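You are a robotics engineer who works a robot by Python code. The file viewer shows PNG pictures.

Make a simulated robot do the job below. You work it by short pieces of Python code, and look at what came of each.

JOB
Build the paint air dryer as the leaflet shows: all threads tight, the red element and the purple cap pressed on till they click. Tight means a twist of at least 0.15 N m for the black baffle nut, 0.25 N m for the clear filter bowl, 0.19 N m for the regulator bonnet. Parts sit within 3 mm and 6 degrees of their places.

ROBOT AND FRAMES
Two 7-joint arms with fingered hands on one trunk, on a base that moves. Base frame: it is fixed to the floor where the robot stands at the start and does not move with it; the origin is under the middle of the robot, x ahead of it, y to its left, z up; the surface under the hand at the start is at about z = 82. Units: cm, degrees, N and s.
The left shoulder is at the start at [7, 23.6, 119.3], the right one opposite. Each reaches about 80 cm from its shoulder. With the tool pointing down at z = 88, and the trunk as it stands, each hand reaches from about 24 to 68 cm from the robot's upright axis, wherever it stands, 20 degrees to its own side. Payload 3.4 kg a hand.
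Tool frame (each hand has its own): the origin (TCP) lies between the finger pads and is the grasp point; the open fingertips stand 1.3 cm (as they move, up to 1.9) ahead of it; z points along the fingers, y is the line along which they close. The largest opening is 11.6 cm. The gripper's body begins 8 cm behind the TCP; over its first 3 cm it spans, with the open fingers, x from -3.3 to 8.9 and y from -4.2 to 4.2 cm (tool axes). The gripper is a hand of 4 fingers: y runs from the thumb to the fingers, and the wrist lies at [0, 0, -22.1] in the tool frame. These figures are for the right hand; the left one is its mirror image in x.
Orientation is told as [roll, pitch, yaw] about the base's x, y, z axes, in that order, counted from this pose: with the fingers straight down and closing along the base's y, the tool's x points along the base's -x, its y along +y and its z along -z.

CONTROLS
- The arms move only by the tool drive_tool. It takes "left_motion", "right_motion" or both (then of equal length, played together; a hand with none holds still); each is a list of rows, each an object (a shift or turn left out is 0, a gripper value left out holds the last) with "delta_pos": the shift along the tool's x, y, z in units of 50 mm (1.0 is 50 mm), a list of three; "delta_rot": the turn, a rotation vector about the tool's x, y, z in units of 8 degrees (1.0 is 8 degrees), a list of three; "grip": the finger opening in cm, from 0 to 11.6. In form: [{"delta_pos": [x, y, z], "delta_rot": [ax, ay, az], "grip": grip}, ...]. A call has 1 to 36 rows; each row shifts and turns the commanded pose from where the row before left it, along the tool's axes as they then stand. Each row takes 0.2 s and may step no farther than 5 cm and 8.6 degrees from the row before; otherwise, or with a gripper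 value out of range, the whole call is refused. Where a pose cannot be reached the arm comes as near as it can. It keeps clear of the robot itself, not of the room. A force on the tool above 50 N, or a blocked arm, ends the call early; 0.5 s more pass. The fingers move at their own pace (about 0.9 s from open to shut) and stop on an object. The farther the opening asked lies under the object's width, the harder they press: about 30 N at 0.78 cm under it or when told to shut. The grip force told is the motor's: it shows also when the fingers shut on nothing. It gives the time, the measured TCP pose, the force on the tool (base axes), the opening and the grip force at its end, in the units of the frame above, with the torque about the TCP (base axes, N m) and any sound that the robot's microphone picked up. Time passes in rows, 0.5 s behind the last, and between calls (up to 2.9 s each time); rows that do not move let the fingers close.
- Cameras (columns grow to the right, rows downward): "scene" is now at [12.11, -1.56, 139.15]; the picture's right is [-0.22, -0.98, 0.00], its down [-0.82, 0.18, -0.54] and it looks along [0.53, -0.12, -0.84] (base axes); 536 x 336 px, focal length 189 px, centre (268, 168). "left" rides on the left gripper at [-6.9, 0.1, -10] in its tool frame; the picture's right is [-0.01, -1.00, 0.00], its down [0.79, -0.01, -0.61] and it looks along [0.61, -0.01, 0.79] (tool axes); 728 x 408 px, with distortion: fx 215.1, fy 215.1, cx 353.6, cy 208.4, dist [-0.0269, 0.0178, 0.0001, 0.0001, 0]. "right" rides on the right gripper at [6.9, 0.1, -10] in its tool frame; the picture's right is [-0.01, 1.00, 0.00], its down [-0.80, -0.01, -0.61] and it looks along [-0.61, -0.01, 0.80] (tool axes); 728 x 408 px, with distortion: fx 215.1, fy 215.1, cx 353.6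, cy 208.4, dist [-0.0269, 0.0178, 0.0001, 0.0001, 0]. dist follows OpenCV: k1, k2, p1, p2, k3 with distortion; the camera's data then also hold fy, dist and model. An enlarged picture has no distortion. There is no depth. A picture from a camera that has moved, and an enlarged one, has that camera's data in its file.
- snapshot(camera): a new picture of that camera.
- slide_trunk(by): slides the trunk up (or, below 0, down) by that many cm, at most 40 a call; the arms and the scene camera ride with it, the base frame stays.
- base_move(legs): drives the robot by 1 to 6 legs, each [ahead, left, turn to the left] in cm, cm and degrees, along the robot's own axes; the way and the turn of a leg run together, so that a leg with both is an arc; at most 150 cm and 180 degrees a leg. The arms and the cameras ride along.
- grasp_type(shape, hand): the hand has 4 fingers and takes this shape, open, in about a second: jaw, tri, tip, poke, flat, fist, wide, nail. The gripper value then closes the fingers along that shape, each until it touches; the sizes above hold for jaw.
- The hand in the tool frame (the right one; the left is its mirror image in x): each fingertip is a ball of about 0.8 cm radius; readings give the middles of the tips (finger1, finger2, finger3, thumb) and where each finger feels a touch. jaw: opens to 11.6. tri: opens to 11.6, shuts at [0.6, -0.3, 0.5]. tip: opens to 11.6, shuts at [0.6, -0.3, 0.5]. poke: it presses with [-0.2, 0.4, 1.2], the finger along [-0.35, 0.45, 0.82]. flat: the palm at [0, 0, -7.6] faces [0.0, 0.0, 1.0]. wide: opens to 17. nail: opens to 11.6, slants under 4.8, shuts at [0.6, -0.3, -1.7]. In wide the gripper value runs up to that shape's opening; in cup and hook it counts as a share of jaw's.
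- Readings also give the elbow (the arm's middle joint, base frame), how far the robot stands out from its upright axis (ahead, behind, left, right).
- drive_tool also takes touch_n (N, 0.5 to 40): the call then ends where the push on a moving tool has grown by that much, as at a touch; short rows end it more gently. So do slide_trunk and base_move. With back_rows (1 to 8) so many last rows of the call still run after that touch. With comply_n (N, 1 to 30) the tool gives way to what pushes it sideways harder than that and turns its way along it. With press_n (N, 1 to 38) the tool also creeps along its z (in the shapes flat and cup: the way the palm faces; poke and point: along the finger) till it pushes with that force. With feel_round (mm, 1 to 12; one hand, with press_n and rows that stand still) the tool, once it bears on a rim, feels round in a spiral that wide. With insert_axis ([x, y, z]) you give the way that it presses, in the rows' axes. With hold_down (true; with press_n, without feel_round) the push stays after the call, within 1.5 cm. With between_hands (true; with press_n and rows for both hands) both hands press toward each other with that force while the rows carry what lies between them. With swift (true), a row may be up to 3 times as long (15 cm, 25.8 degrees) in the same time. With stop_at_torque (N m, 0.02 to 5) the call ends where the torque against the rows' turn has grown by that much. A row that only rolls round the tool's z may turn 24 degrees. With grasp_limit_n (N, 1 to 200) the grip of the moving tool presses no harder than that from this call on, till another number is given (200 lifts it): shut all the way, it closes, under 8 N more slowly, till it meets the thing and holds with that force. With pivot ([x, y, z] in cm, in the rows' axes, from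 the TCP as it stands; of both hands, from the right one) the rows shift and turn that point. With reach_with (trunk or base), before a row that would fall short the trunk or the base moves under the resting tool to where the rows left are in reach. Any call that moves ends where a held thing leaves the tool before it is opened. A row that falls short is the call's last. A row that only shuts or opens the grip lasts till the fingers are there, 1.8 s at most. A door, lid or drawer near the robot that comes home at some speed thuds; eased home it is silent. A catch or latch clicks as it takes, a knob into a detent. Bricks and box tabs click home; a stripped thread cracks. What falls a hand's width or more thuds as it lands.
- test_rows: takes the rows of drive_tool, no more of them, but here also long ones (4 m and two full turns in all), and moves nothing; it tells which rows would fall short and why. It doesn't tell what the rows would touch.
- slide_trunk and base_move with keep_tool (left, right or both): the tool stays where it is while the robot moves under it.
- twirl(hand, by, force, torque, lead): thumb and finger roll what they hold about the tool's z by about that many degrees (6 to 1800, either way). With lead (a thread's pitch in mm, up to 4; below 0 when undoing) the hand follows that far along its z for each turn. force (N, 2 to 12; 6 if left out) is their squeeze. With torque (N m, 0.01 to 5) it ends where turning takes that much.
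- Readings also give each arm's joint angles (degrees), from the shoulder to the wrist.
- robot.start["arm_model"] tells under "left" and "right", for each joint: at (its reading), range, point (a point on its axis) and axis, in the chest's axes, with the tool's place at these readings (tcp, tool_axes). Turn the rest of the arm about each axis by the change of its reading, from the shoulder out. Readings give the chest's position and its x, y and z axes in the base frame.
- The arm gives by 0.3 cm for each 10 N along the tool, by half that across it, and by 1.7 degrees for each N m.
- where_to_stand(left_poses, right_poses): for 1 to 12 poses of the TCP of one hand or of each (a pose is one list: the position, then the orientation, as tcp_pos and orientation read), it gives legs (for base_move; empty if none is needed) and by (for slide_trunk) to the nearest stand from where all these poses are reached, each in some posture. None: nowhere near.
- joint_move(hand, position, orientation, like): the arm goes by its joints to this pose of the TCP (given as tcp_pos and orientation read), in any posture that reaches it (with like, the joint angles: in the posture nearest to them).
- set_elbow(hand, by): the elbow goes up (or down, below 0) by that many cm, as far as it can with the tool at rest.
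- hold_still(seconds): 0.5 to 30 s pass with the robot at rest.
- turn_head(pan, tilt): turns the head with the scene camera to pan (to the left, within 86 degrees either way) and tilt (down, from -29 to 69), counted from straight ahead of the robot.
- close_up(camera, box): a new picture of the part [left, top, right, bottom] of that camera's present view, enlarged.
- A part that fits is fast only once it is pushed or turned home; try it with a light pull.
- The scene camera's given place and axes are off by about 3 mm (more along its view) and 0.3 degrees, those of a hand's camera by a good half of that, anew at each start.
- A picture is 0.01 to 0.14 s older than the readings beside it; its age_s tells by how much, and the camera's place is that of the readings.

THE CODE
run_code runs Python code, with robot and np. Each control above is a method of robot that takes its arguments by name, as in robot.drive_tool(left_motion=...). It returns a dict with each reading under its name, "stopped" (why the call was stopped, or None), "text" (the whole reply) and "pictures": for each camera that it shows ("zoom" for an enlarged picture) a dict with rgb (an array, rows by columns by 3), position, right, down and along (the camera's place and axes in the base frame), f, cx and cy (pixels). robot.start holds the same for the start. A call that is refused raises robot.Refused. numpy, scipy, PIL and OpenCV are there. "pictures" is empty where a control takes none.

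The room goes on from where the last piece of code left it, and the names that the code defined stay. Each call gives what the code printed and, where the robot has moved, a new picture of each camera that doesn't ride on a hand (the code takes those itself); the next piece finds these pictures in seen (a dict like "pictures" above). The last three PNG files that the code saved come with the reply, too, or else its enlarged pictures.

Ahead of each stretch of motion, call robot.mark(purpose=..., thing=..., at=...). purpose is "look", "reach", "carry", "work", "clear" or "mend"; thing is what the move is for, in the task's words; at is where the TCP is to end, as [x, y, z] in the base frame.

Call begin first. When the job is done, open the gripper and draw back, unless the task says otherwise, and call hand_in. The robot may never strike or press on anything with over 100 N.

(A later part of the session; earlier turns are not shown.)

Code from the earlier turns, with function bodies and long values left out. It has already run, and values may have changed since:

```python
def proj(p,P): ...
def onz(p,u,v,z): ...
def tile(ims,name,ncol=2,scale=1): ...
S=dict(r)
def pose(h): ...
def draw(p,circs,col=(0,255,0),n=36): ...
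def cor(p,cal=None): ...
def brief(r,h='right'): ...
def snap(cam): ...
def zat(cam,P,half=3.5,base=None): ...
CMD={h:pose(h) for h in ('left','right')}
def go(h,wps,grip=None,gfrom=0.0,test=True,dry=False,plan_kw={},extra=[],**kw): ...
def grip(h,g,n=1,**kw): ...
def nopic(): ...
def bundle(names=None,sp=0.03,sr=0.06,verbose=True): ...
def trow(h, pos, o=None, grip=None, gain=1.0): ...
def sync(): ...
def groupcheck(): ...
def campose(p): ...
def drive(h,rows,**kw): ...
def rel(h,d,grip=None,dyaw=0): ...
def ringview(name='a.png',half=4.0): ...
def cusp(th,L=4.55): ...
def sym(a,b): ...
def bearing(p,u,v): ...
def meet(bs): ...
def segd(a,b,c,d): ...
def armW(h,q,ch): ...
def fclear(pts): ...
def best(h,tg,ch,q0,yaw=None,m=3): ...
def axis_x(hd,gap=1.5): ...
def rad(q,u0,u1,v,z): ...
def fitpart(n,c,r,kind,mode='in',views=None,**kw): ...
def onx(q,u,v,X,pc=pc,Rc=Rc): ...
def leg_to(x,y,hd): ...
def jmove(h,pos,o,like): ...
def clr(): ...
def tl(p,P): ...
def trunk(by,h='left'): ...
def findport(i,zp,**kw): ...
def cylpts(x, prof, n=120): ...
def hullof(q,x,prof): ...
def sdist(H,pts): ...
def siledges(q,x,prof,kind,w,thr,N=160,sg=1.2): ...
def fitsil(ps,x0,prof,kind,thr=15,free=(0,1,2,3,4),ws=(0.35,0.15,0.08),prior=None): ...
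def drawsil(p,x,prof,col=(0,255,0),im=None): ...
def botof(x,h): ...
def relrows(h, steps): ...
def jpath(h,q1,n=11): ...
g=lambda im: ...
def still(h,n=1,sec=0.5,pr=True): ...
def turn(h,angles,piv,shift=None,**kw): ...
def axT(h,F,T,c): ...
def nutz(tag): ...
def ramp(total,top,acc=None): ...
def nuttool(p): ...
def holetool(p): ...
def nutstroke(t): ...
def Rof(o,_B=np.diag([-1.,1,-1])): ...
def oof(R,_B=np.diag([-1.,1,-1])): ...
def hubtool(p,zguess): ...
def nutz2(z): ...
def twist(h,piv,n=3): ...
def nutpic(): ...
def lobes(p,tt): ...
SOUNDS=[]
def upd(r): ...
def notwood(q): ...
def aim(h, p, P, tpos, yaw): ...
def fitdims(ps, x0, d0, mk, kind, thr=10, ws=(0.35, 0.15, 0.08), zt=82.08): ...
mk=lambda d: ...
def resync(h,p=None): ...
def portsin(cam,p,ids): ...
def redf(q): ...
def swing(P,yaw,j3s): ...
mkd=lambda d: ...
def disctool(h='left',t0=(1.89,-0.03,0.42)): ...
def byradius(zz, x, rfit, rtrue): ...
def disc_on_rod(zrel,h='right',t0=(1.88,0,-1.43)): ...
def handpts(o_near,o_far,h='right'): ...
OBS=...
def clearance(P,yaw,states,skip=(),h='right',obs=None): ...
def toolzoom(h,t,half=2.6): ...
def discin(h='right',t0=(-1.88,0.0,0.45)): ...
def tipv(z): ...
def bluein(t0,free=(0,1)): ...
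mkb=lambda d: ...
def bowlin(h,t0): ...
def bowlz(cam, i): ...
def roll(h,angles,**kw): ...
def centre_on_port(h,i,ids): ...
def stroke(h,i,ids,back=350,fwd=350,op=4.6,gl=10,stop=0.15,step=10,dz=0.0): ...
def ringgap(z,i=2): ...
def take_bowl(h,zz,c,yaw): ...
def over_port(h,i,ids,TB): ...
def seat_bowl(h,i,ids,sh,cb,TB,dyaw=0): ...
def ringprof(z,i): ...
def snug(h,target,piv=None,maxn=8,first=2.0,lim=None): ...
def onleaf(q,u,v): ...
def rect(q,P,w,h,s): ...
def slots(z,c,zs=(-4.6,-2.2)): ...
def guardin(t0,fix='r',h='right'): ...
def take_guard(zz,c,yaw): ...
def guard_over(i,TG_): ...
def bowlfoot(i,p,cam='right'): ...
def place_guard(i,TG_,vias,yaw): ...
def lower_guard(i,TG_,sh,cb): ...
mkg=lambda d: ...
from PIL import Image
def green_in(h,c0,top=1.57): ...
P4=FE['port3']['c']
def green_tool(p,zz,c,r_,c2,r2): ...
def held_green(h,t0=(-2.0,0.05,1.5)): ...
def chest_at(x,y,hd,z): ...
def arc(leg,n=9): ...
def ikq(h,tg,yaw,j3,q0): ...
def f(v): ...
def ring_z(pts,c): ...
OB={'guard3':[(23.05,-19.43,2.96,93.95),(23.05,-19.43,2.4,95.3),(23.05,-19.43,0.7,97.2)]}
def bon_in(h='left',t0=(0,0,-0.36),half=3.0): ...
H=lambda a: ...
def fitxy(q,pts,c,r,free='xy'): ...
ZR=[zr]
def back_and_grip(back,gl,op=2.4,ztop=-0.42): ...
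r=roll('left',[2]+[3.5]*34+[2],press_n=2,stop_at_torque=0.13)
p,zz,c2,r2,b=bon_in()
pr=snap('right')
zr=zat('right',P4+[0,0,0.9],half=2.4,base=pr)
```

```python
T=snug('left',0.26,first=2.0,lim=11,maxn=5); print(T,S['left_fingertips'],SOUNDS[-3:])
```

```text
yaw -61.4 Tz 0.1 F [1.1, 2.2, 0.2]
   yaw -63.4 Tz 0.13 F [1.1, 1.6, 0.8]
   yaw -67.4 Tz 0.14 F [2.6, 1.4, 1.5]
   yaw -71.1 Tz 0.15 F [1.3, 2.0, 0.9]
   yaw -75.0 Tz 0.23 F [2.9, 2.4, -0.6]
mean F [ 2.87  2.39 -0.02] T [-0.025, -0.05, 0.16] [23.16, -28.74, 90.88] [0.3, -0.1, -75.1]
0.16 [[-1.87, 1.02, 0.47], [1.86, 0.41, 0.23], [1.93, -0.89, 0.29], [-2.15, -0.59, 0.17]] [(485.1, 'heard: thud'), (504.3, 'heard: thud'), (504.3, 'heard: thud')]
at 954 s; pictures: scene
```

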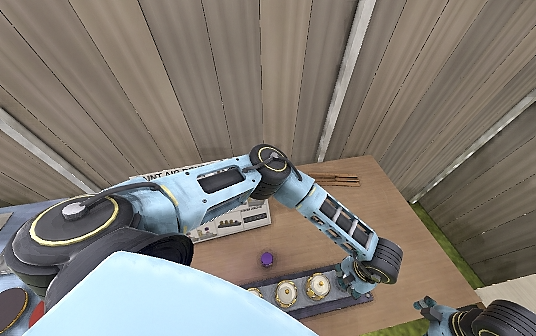

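```python
print([clearance((P4[0],P4[1],89.2),yw,[(5.0,5.0),(3.6,3.6)],h='left',obs=OB) for yw in (-70,-75,-85,-95,-105)])
r=drive('left',[{'grip':5.0}]); resync('left')
p,zz,c2,r2,b=bon_in(); t=tl(p,c2); print(t)
top=91.42; pc,Rc=campose(p); ct=onz(cor(zz),*proj(cor(zz),c2),top); print('top at known height',ct,tl(p,ct))
tg=aim('left',p,[ct[0],ct[1],88.75],[-0.02,-0.03,0.45],-75); print(tg,CMD['left'][0])
Image.fromarray(draw(cor(zz),[(c2,r2)])).save('z.png')
```

```text
[(2.86, 'guard3'), (3.26, 'guard3'), (3.96, 'guard3'), (3.96, 'guard3'), (3.25, 'guard3')]
t=955.1 left pos [23.01, -28.89, 90.97] ori [0.2, 0.1, -75.5] F [-0.5, -0.1, 1.1] T [-0.02, 0.0, 0.0] open 5.09 gf 0.1 stopped=None
   left_mean force: [1.36, 0.89, -0.76]
   left joints allow a turn about the tool's z of: [140.0, -220.0]
   measured-commanded [-0.15 -0.15  0.09]
   picture pose [ 22.95 -28.86  90.91] [  0.03   0.03 -75.42] minus commanded [-0.21 -0.12  0.03]
   bonnet top [ 23.11 -29.51  92.08] r 1.572 54 tool [-0.67 -0.01 -1.16]
[-0.11 -0.01 -0.36]
top at known height [ 22.99 -29.07  91.42] [-0.21 -0.01 -0.51]
[ 23.05 -29.06  89.23] [ 22.98 -28.87  90.94]
at 955 s; pictures: scene, z.png
```

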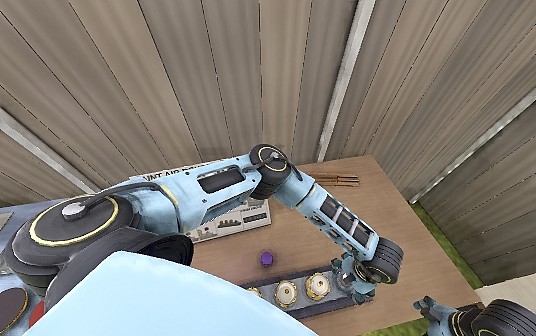

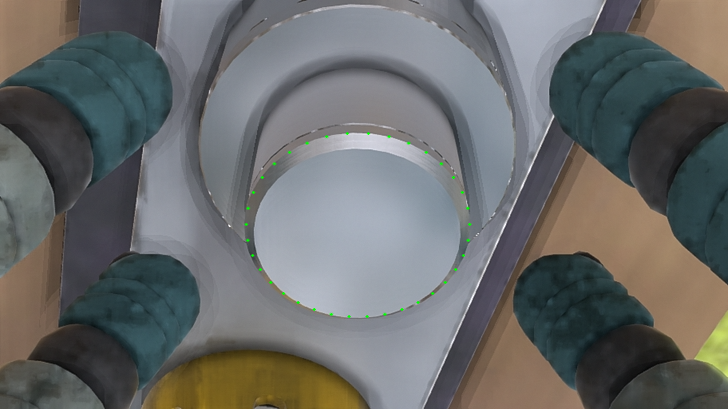

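```python
tg=aim('left',p,[c2[0],c2[1],88.75],[-0.02,-0.03,0.45],-75.4); print(tg)
robot.mark(purpose='work',thing='regulator bonnet',at=[float(a) for a in tg])
r=go('left',[(tg,-75.4)],plan_kw=dict(v=1.2,acc=0.5),extra=[{'grip':2.0}],grasp_limit_n=9); print(r['left_fingertips'])
F,T=still('left',1)
pr=snap('right'); zr=zat('right',P4+[0,0,0.9],half=2.4,base=pr)
tile([zr],'r.png',1,scale=1.5)
```

```text
[ 23.02 -28.96  89.23]
t=957.4 left pos [22.99, -29.04, 89.1] ori [0.2, 0.1, -75.5] F [-0.4, 0.4, 0.3] T [0.02, -0.01, -0.01] open 3.40 gf 9.1 stopped=None
   left_touch: [[-1.46, 1.94, 0.4], [1.45, 2.1, 0.38], [1.48, -1.97, 0.37], [-1.58, -1.9, 0.25]]
   left joints allow a turn about the tool's z of: [140.0, -220.0]
   measured-commanded [-0.03 -0.08 -0.13]
   picture pose [ 22.92 -29.01  89.16] [  0.08  -0.05 -75.46] minus commanded [-0.1  -0.05 -0.06]
[[-1.95, 2.35, 0.38], [1.91, 2.49, 0.4], [1.83, -2.4, 0.37], [-1.9, -2.23, 0.39]]
mean F [ 0.51  0.54 -0.02] T [0.0, -0.01, -0.01] [22.99, -29.04, 89.11] [0.3, 0.1, -75.4]
at 958 s; pictures: scene, r.png
```

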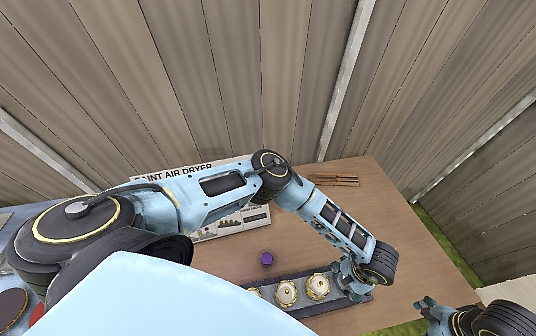

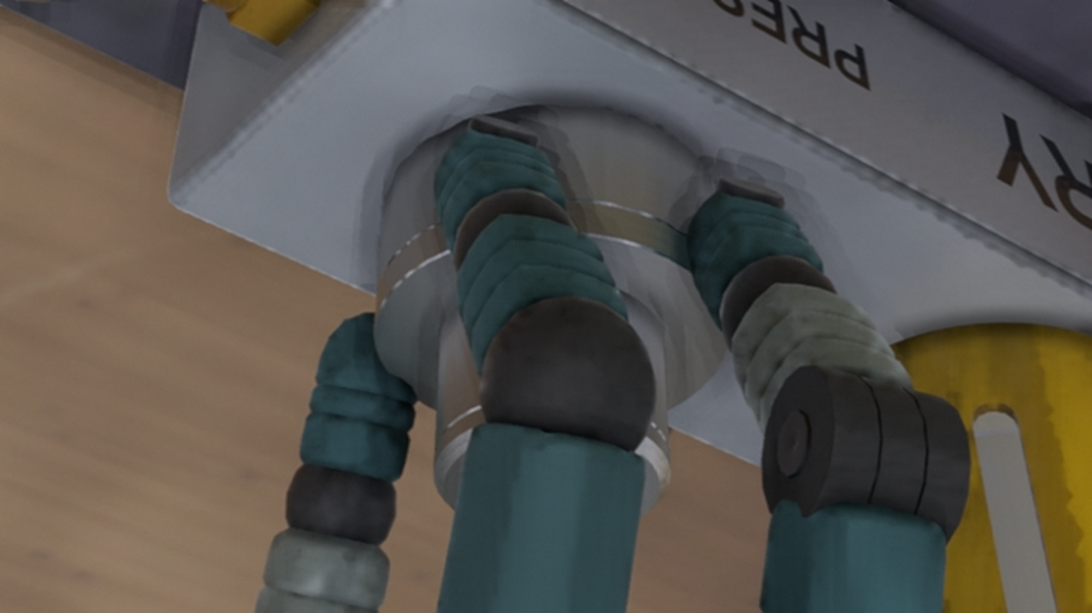

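```python
T=snug('left',0.26,first=1.8,lim=9,maxn=5); print(T,S['left_fingertips'],SOUNDS[-1:])
```

```text
yaw -76.8 Tz 0.14 F [-0.6, -1.1, -0.2]
   yaw -78.1 Tz 0.21 F [-1.0, 1.6, 0.1]
   yaw -80.0 Tz 0.21 F [-1.5, 1.8, 0.3]
   yaw -82.1 Tz 0.29 F [-2.0, 0.7, 0.8]
mean F [-1.19 -0.41 -0.04] T [-0.005, -0.02, 0.265] [23.03, -29.01, 89.09] [-0.1, 0.1, -82.2]
0.265 [[-1.95, 2.35, 0.38], [1.88, 2.34, 0.34], [1.89, -2.53, 0.43], [-1.9, -2.23, 0.39]] [(504.3, 'heard: thud')]
at 962 s; pictures: scene
```

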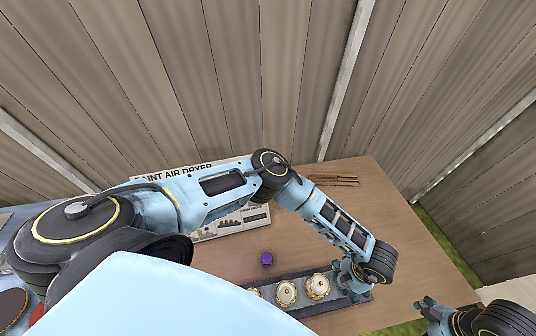

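```python
T=snug('left',0.28,first=1.2,lim=9,maxn=1); print(T,SOUNDS[-1:])
p0=pose('left')[0]
for yaw in (-90,-45,0):
    print(yaw,end=' '); go('left',[(p0+[0,0,5.5],-83),((33,-24,94),yaw),((34.87,-10,91),yaw),((34.87,-7.21,88),yaw),((34.87,-7.21,84.4),yaw)],dry=True)
print(OBS.keys())
```

```text
yaw -83.3 Tz 0.28 F [-2.1, 1.9, 0.6]
mean F [-1.54  1.73 -0.08] T [-0.005, 0.035, 0.26] [23.03, -29.03, 89.09] [-0.1, 0.2, -83.3]
0.26 [(504.3, 'heard: thud')]
-90 13 every row is in reach
-45 15 every row is in reach
0 21 every row is in reach
dict_keys(['bowlC', 'guardA', 'guardB', 'bonnet'])
at 964 s; pictures: scene
```

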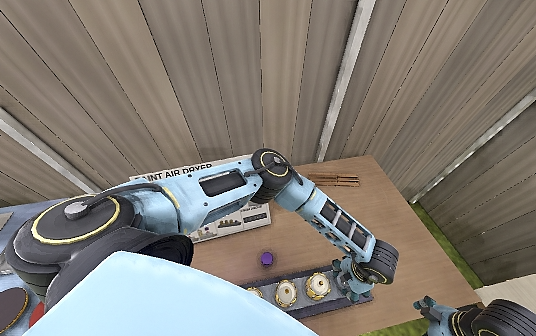

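```python
robot.mark(purpose='clear',thing='regulator bonnet',at=[23.03,-29.0,94.3])
r=drive('left',[{'grip':4.8}]); resync('left'); p0=CMD['left'][0]
robot.mark(purpose='reach',thing='purple cap',at=[34.87,-7.21,84.25])
r=go('left',[(p0+[0,0,5.4],-84),((34.8,-27.5,94.5),-86),((34.87,-7.21,90.5),-90),((34.87,-7.21,87.6),-90)],grip=4.2,gfrom=0.3,plan_kw=dict(v=3.8,acc=1.0,blend=3))
p=snap('left'); zl=zat('left',[34.87,-7.21,83.6],half=3.4,base=p)
x,pr_,d,n,N=fitdims(zl,np.array([34.87,-7.21,84.7]),[2.62,2.08],mkd,'purp'); print(x,d,n,N,'tool',tl(p,x[:3])); XC=x; DC=d
pr=snap('right'); zr=zat('right',P4+[0,0,1.2],half=3.0,base=pr)
tile([drawsil(zl,x,pr_),zr],'z.png',1,scale=1.5)
```

```text
t=964.8 left pos [23.18, -28.96, 89.2] ori [-0.1, 0.1, -84.0] F [-0.5, -0.1, -0.3] T [-0.02, -0.01, 0.02] open 4.85 gf 0.1 stopped=None
   left_mean force: [-0.31, 0.8, -0.46]
   left joints allow a turn about the tool's z of: [130.0, -230.0]
   measured-commanded [0.15 0.06 0.11]
   picture pose [ 23.09 -28.89  89.18] [ -0.23   0.17 -84.02] minus commanded [0.06 0.13 0.09]
t=968.8 left pos [34.88, -7.34, 87.68] ori [0.1, 0.0, -90.1] F [0.4, -0.6, 1.1] T [0.02, 0.02, -0.04] open 4.23 gf 0.0 stopped=None
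   left joints allow a turn about the tool's z of: [150.0, -260.0]
   measured-commanded [ 0.01 -0.13  0.08]
   picture pose [34.78 -7.27 87.7 ] [ -0.05  -0.04 -90.06] minus commanded [-0.09 -0.06  0.1 ]
[34.93 -6.73 84.57  0.    0.  ] [2.49 2.1 ] 135 147 tool [0.54 0.16 3.13]
at 969 s; pictures: scene, z.png
```

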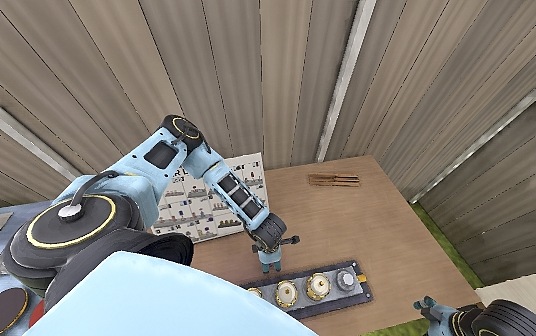

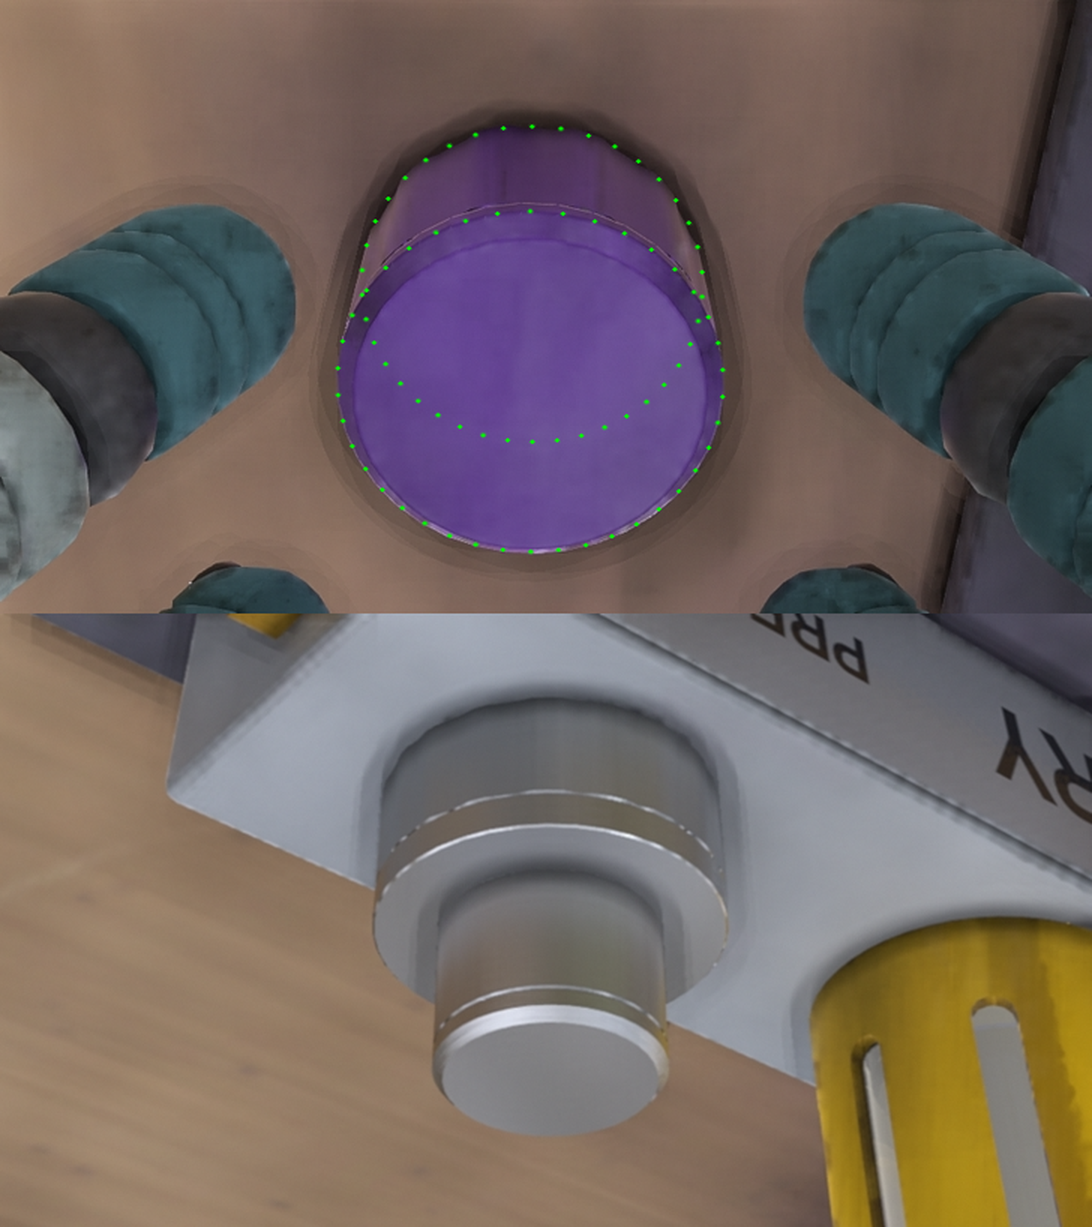

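```python
tg=aim('left',p,[XC[0],XC[1],83.75],[-0.02,-0.03,0.45],-90); print(tg)
r=go('left',[(tg+[0,0,2.0],-90),(tg,-90)],plan_kw=dict(v=1.6,acc=0.6,blend=1.0),extra=[{'grip':1.2}],grasp_limit_n=10); print(r['left_fingertips'])
PRC=[(0,2.1),(2.49,2.1)]
def cap_in(h='left',t0=(0,0,-0.37),half=3.2):
    p=snap(h); pc,Rc=campose(p); c=pc+Rc@np.array(t0,float); zz=zat(h,c-[0,0,0.9],half=half,base=p)
    x,n,N=fitsil(zz,np.r_[c,0,0],PRC,'purp',thr=12,prior=[1,1,1,3,3]); print('   cap',x,n,N,'tool',tl(p,x[:3]),'bottom',botof(x,2.49),tl(p,botof(x,2.49))); return p,zz,x
p,zz,x=cap_in()
Image.fromarray(drawsil(zz,x,PRC)).resize((1092,613)).save('z.png')
```

```text
[35.05 -6.66 84.1 ]
t=971.4 left pos [35.07, -6.69, 84.16] ori [0.1, 0.0, -90.1] F [-0.2, -0.9, -0.5] T [0.0, 0.03, -0.04] open 2.41 gf 9.9 stopped=None
   left_touch: [[-1.68, 1.51, 0.45], [1.41, 1.6, 0.44], [1.49, -1.38, 0.37], [-1.55, -1.48, 0.44]]
   left joints allow a turn about the tool's z of: [150.0, -260.0]
   picture pose [34.91 -6.73 84.17] [ -0.02  -0.03 -90.15] minus commanded [-0.14 -0.07  0.06]
[[-1.92, 2.0, 0.4], [1.92, 1.87, 0.4], [1.89, -1.85, 0.42], [-1.91, -1.8, 0.34]]
   cap [34.97 -6.77 84.69  0.59  1.04] 109 127 tool [-0.05  0.06 -0.52] bottom [34.92 -6.75 82.2 ] [-0.02  0.01  1.97]
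at 971 s; pictures: scene, z.png
```

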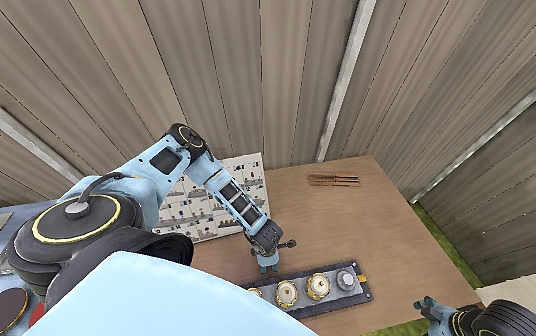

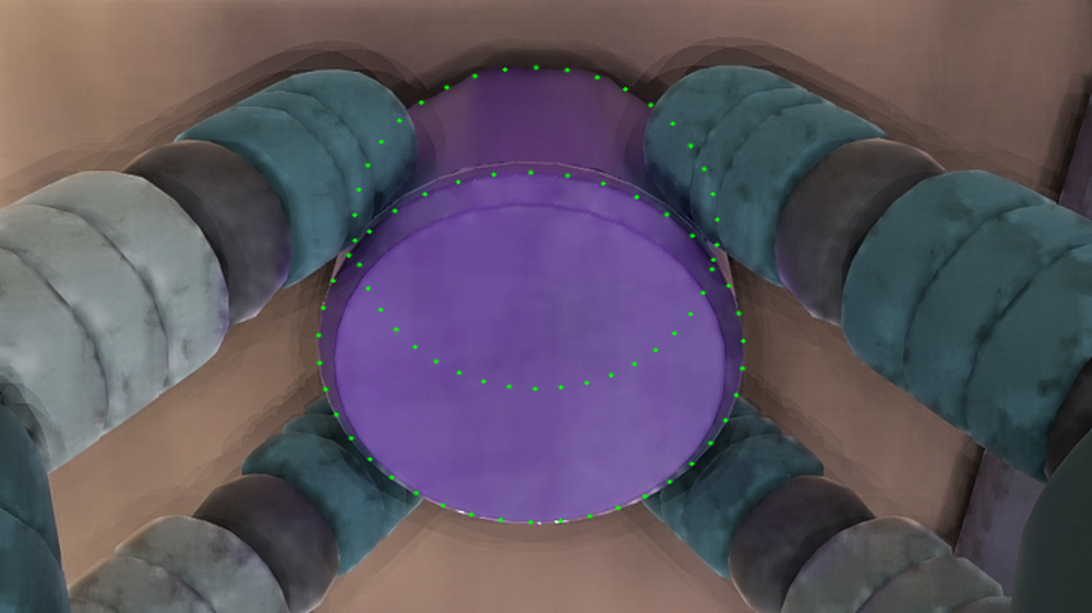

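```python
p0=CMD['left'][0]; T=np.array([P4[0],P4[1],94.05])
robot.mark(purpose='carry',thing='purple cap',at=[float(T[0]),float(T[1]),92.0])
r=go('left',[(p0+[0,0,6],-90),((34.5,-28,95),-90),((25.5,-28.93,95),-90),(T,-90)],plan_kw=dict(v=3.6,acc=0.9,blend=4))
p,zz,x=cap_in()
pr=snap('right'); zr=zat('right',P4+[0,0,3.0],half=3.2,base=pr); zl=zat('left',P4+[0,0,2.6],half=3.2,base=p)
Image.fromarray(zr['rgb']).resize((1456,818),Image.LANCZOS).save('r.png'); Image.fromarray(zl['rgb']).resize((1456,818),Image.LANCZOS).save('l.png')
```

```text
t=975.4 left pos [23.03, -29.05, 94.0] ori [0.2, 0.0, -90.1] F [0.2, 0.9, -0.1] T [-0.03, -0.04, 0.01] open 2.41 gf 10.3 stopped=None
   left_touch: [[-1.59, 1.58, 0.48], [1.44, 1.54, 0.43], [1.57, -1.28, 0.4], [-1.48, -1.46, 0.38]]
   left joints allow a turn about the tool's z of: [130.0, -240.0]
   measured-commanded [-0.02 -0.12 -0.05]
   picture pose [ 22.8  -29.09  93.97] [  0.03  -0.07 -90.12] minus commanded [-0.25 -0.16 -0.08]
   cap [ 22.83 -29.11  94.47   0.75   0.39] 102 125 tool [-0.02  0.03 -0.5 ] bottom [ 22.82 -29.08  91.98] [0.02 0.02 1.99]
at 975 s; pictures: scene, r.png, l.png
```

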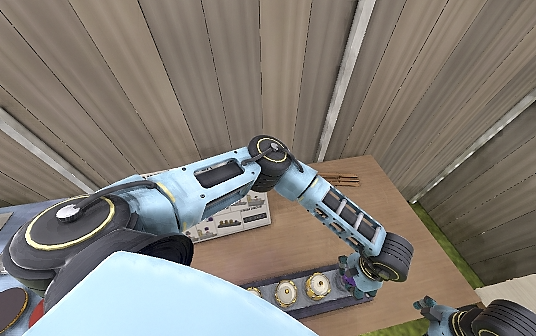

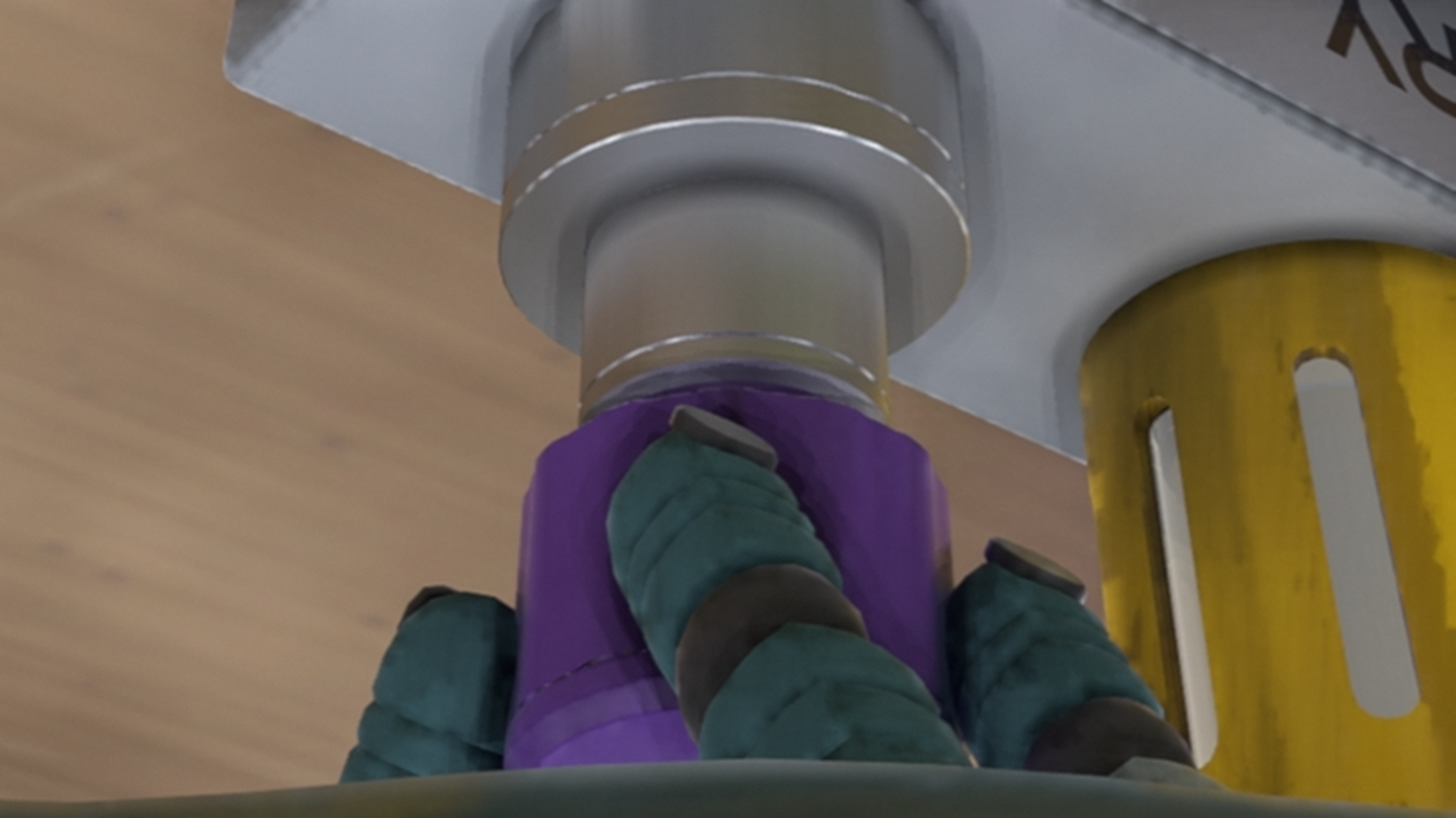

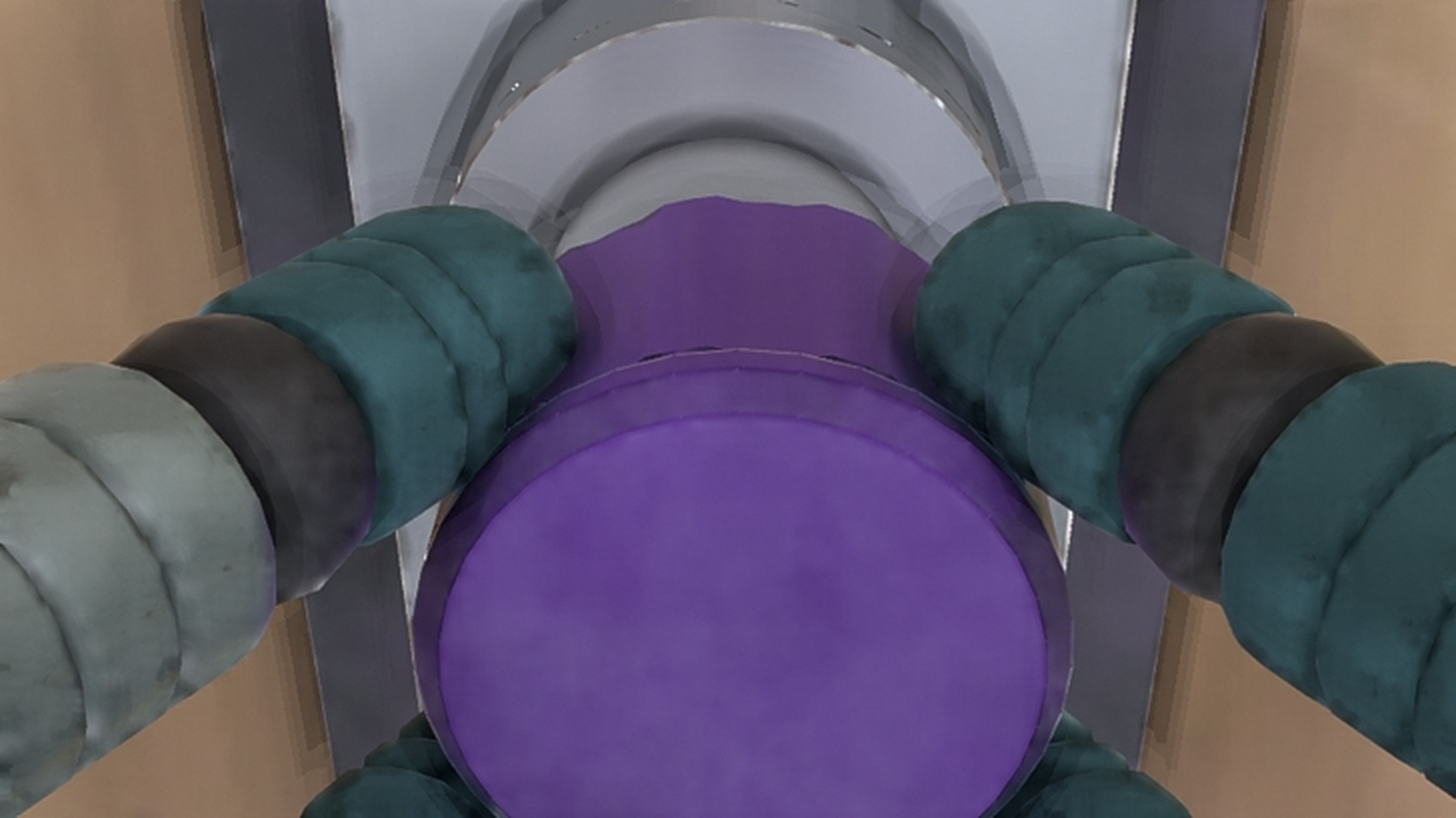

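```python
ql_=cor(zl); qr_=cor(zr)
Ls=fitxy(ql_,H([(455,197),(500,120),(570,62),(650,27),(730,17),(820,28),(900,64),(965,125),(1005,200)]),[23,-28.93,89.25],2.5,'xyr'); print('L shoulder',Ls)
Rs=fitxy(qr_,H([(499,245),(520,197),(580,150),(660,123),(735,117),(820,126),(900,155),(955,205),(970,248),(945,315),(530,320)]),[23,-28.93,89.25],2.5,'xyr'); print('R shoulder',Rs)
Rc_=fitxy(qr_,H([(525,497),(545,450),(620,405),(735,384),(850,407),(922,447),(947,492)]),[23,-28.93,91.92],2.1,'xyr'); print('R cap bottom',Rc_)
print('L cap bottom',botof(x,2.49)); d=botof(x,2.49)[:2]-Ls[0][:2]; print('offset L',d,'offset R',Rc_[0][:2]-Rs[0][:2],'along R right',(Rc_[0][:2]-Rs[0][:2])@qr_['right'][:2])
```

```text
L shoulder (array([ 22.95, -29.1 ,  89.25,   2.51]), array([ 0.01,  0.  , -0.01, -0.01, -0.01,  0.01,  0.02,  0.01, -0.01]))
R shoulder (array([ 23.09, -28.88,  89.25,   2.55]), array([ 0.  , -0.  ,  0.  ,  0.01, -0.  , -0.  ,  0.01, -0.01, -0.01,  0.01, -0.  ]))
R cap bottom (array([ 23.11, -28.86,  91.92,   2.1 ]), array([-0.  , -0.  ,  0.  ,  0.03, -0.02, -0.01,  0.01]))
L cap bottom [ 22.82 -29.08  91.98]
offset L [-0.13  0.02] offset R [0.02 0.02] along R right 0.0028137890655990727
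at 975 s; pictures: none, as the robot has not moved
```

```python
r=drive('left',relrows('left',[[0.12,0.07,-0.15],[0,0,-0.2],[0,0,-0.2],[0,0,-0.25]]+[[0,0,-0.3]]*4+[[0,0,-0.2]]*4),touch_n=4)
p,zz,x=cap_in()
pr=snap('right'); zr=zat('right',P4+[0,0,2.0],half=3.0,base=pr); ZC=[zr]
tile([zr,drawsil(zz,x,PRC)],'z.png',1,scale=1.5)
```

```text
t=978.2 left pos [23.23, -28.91, 91.32] ori [0.1, 0.0, -90.1] F [-0.7, -0.3, 1.5] T [-0.03, 0.0, 0.01] open 2.33 gf 9.7 stopped=None
   left_touch: [[-1.59, 1.34, 0.44], [1.4, 1.43, 0.34], [1.63, -1.4, 0.45], [-1.41, -1.65, 0.38]]
   left joints allow a turn about the tool's z of: [130.0, -240.0]
   picture pose [ 23.15 -28.9   91.32] [ -0.05  -0.08 -90.16] minus commanded [-0.02 -0.04  0.07]
   cap [ 23.08 -28.91  91.82  -0.21  -1.18] 107 121 tool [-0.   -0.07 -0.5 ] bottom [ 23.13 -28.92  89.34] [-0.01 -0.02  1.99]
at 978 s; pictures: scene, z.png
```

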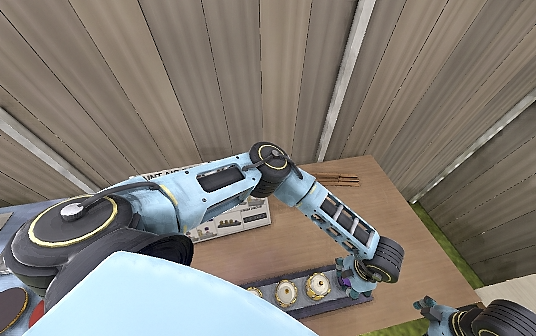

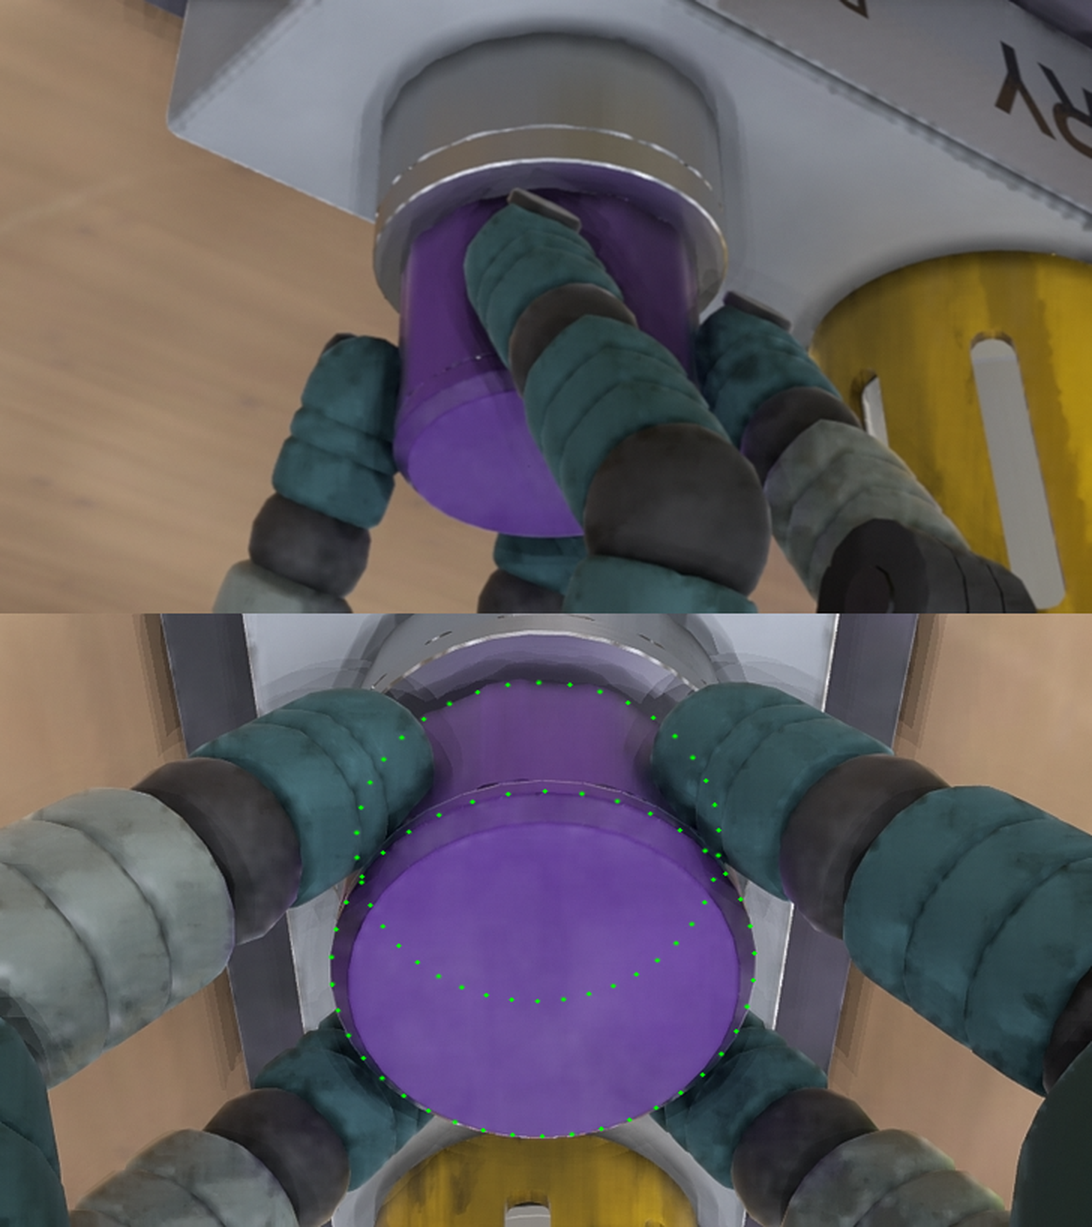

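```python
robot.mark(purpose='work',thing='purple cap',at=[23.05,-28.93,91.1])
n0=len(SOUNDS)
r=drive('left',[{'grip':1.2}]+[{}]*6,grasp_limit_n=22,press_n=12)
print([l for l in r['text'].split('\n') if 'heard' in l or 'snap' in l],r['left_fingertips'])
p,zz,x=cap_in()
pr=snap('right'); zr=zat('right',P4+[0,0,2.0],half=3.0,base=pr); ZC.append(zr)
tile([zr,drawsil(zz,x,PRC)],'z.png',1,scale=1.5)
```

```text
SOUND: heard: snap
   SOUND: heard: snap
t=979.7 left pos [23.19, -28.81, 91.2] ori [-0.1, 0.0, -90.2] F [0.2, -0.1, 12.9] T [0.08, 0.09, -0.04] open 2.35 gf 21.6 stopped=None
   left_mean force: [-0.6, -0.07, 8.51]
   left_touch: [[-1.6, 1.46, 0.25], [1.53, 1.39, 0.28], [1.61, -1.33, 0.37], [-1.47, -1.36, 0.36]]
   left joints allow a turn about the tool's z of: [130.0, -240.0]
   heard: snap
   picture pose [ 22.97 -28.87  91.12] [ -0.16  -0.14 -90.12] minus commanded [-0.21 -0.01 -0.08]
['heard: snap'] [[-1.92, 1.84, 0.3], [1.86, 1.7, 0.25], [1.87, -1.68, 0.43], [-1.86, -1.71, 0.46]]
   cap [ 22.95 -28.9   91.73   0.17  -0.12] 93 106 tool [-0.02 -0.02 -0.61] bottom [ 22.95 -28.89  89.24] [-0.01 -0.01  1.88]
at 980 s; pictures: scene, z.png
```

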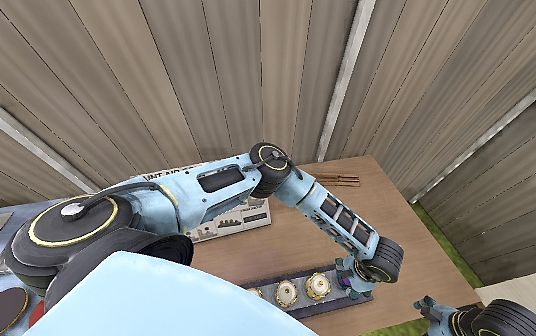

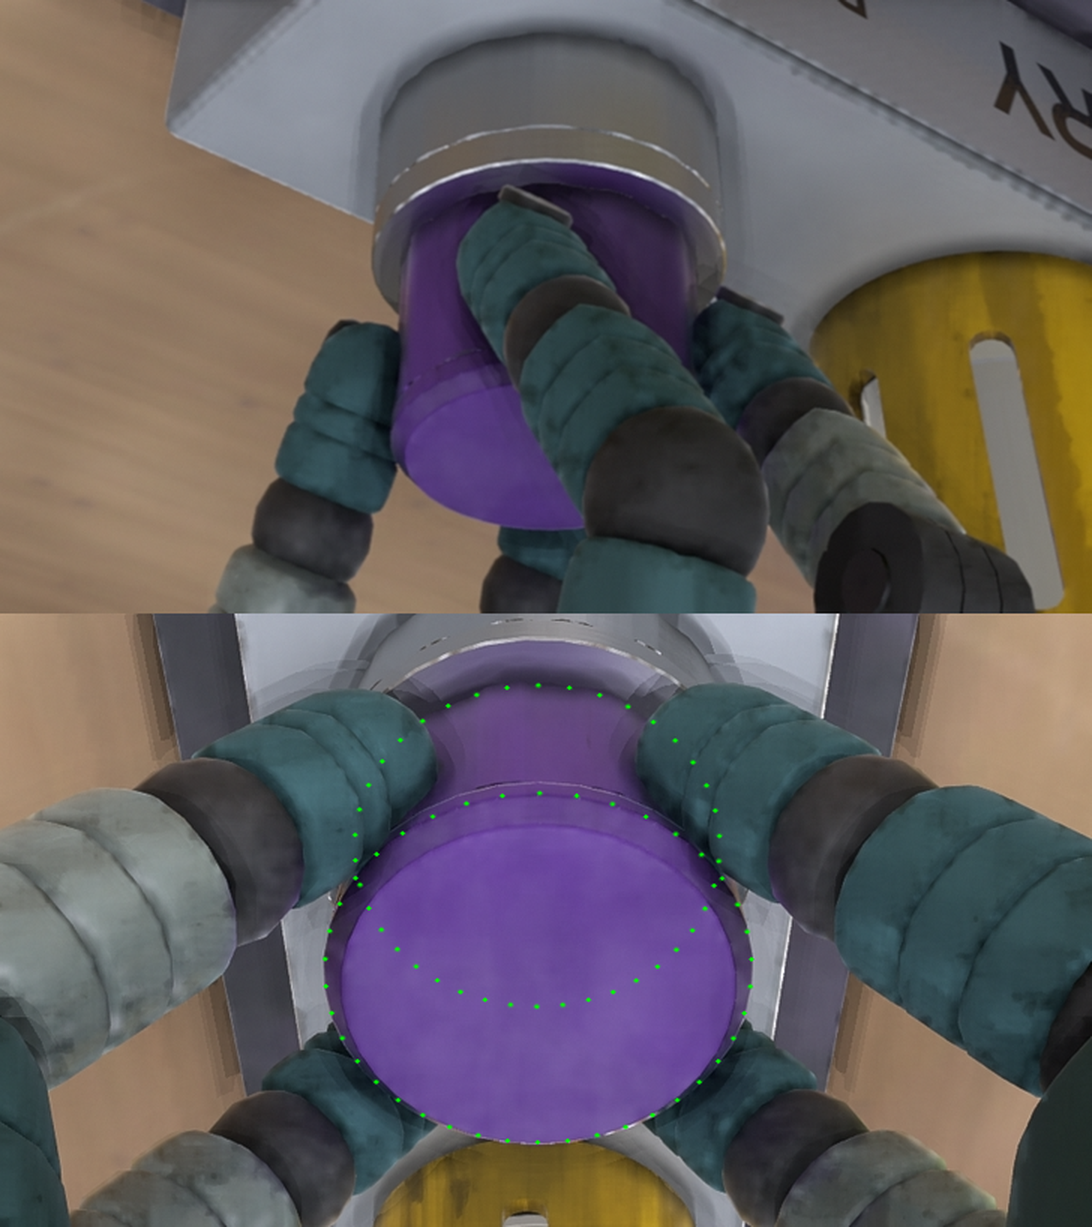

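```python
r=drive('left',relrows('left',[[0,0,0.12],[0,0,0.12],[0,0,0],[0,0,0]]),grasp_limit_n=9)
Fz=r['left_mean force'][2]; print(Fz)
for k in range(3):
    if Fz<-2.5: break
    dz=float(np.clip((Fz+3.2)*0.035,0.05,0.3))
    r=drive('left',relrows('left',[[0,0,dz/2],[0,0,dz/2],[0,0,0],[0,0,0]])); Fz=r['left_mean force'][2]; print('dz',dz,'Fz',Fz)
pr=snap('right'); zr=zat('right',P4+[0,0,2.0],half=3.0,base=pr); ZC.append(zr)
tile(ZC[-2:],'z.png',1,scale=1.5)
```

```text
t=981.1 left pos [23.23, -28.88, 91.16] ori [0.1, 0.0, -90.1] F [-1.1, -0.4, 5.8] T [-0.01, 0.08, -0.01] open 2.34 gf 9.5 stopped=None
   left_mean force: [-0.55, -1.11, 5.37]
   left_touch: [[-1.58, 1.45, 0.3], [1.41, 1.51, 0.47], [1.6, -1.42, 0.41], [-1.51, -1.5, 0.44]]
   left joints allow a turn about the tool's z of: [130.0, -240.0]
   measured-commanded [ 0.06 -0.02 -0.28]
   picture pose [ 23.05 -28.86  91.21] [ -0.04  -0.15 -90.07] minus commanded [-0.12  0.01 -0.23]
5.37
t=982.5 left pos [23.28, -28.85, 91.31] ori [0.0, 0.0, -90.1] F [-3.6, -2.1, -1.9] T [0.02, 0.11, 0.0] open 2.28 gf 8.6 stopped=None
   left_mean force: [-2.79, -1.2, -2.44]
   left_touch: [[-1.62, 1.43, 0.29], [1.39, 1.39, 0.4], [1.57, -1.42, 0.53], [-1.45, -1.48, 0.39]]
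   left joints allow a turn about the tool's z of: [130.0, -240.0]
   measured-commanded [ 0.11  0.01 -0.43]
   picture pose [ 23.03 -28.88  91.27] [ -0.2   -0.   -89.99] minus commanded [-0.14 -0.02 -0.47]
dz 0.29995000000000005 Fz -2.44
t=983.9 left pos [23.26, -28.85, 91.29] ori [0.0, 0.0, -90.1] F [-1.3, -2.4, -1.8] T [0.05, 0.07, 0.02] open 2.39 gf 9.1 stopped=None
   left_mean force: [-2.23, -2.12, -1.49]
   left_touch: [[-1.59, 1.35, 0.36], [1.42, 1.39, 0.41], [1.55, -1.38, 0.47], [-1.53, -1.5, 0.34]]
   left joints allow a turn about the tool's z of: [130.0, -240.0]
   measured-commanded [ 0.09  0.01 -0.5 ]
   picture pose [ 23.02 -28.88  91.25] [ -0.14   0.   -89.98] minus commanded [-0.15 -0.01 -0.54]
dz 0.05 Fz -1.49
t=985.3 left pos [23.26, -28.86, 91.32] ori [0.1, 0.1, -90.1] F [-3.5, 1.3, -3.2] T [0.05, 0.0, 0.07] open 2.34 gf 8.9 stopped=None
   left_mean force: [-2.65, 0.59, -3.75]
   left_touch: [[-1.59, 1.32, 0.42], [1.42, 1.48, 0.41], [1.65, -1.39, 0.41], [-1.51, -1.48, 0.39]]
   left joints allow a turn about the tool's z of: [130.0, -240.0]
   measured-commanded [ 0.09  0.   -0.53]
   picture pose [ 23.02 -28.89  91.28] [ -0.11   0.09 -89.99] minus commanded [-0.15 -0.03 -0.57]
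dz 0.059850000000000014 Fz -3.75
at 985 s; pictures: scene, z.png
```

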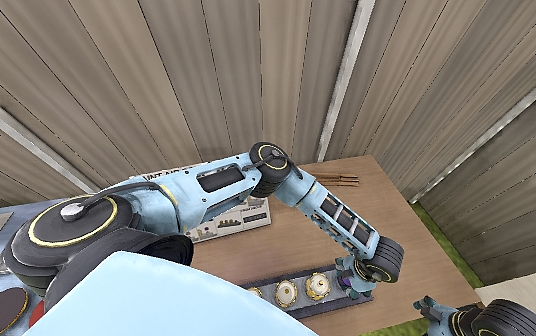

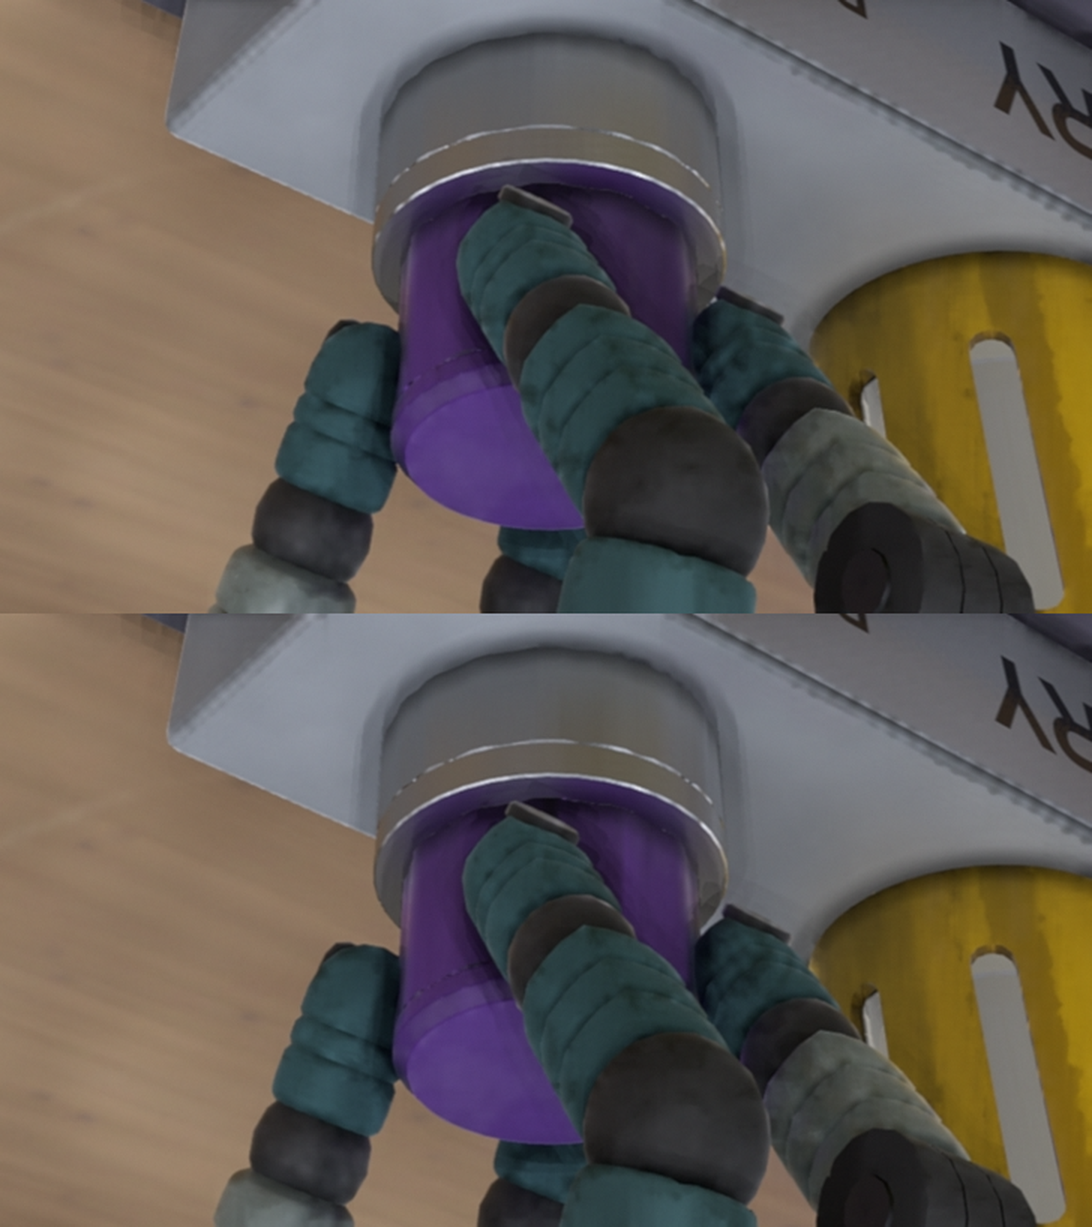

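```python
robot.mark(purpose='clear',thing='purple cap',at=[40,-27,103])
r=drive('left',relrows('left',[[0,0,-0.1]])+[{'grip':4.6}]); resync('left'); p0=CMD['left'][0]
r=go('left',[(p0+[0,0,6],-90),((40,-27,103),-50)],grip=9,gfrom=0.3,plan_kw=dict(v=3.6,acc=1.0,blend=4))
p=snap('left'); pr=snap('right'); ps=snap('scene')
zs_=zat('scene',[23,-15,90],half=14,base=ps); zr=zat('right',[23,-18,90],half=9,base=pr); zl=zat('left',[23,-16,90],half=12,base=p)
Image.fromarray(zs_['rgb']).resize((1072,672),Image.LANCZOS).save('s.png'); tile([zr,zl],'z.png',1,scale=1.5); tile([p,pr],'l.png',1)
print(SOUNDS[-3:])
```

```text
t=986.6 left pos [23.21, -28.82, 91.38] ori [0.2, 0.0, -90.1] F [-0.3, 0.1, -0.2] T [0.0, 0.0, -0.01] open 4.73 gf 0.0 stopped=None
   left joints allow a turn about the tool's z of: [130.0, -240.0]
   measured-commanded [ 0.04  0.04 -0.37]
   picture pose [ 23.1  -28.88  91.23] [ -0.04  -0.04 -90.05] minus commanded [-0.07 -0.01 -0.51]
t=989.3 left pos [39.9, -27.18, 103.03] ori [-0.2, 0.0, -50.1] F [-0.4, 0.4, -0.7] T [0.03, -0.01, -0.02] open 8.87 gf 0.1 stopped=None
   left joints allow a turn about the tool's z of: [150.0, -210.0]
   measured-commanded [-0.1  -0.18  0.03]
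   picture pose [ 39.85 -27.18 102.91] [ -0.27  -0.18 -50.02] minus commanded [-0.15 -0.18 -0.09]
[(504.3, 'heard: thud'), (979.7, 'heard: snap'), (979.7, 'heard: snap')]
at 989 s; pictures: scene, s.png, z.png, l.png
```

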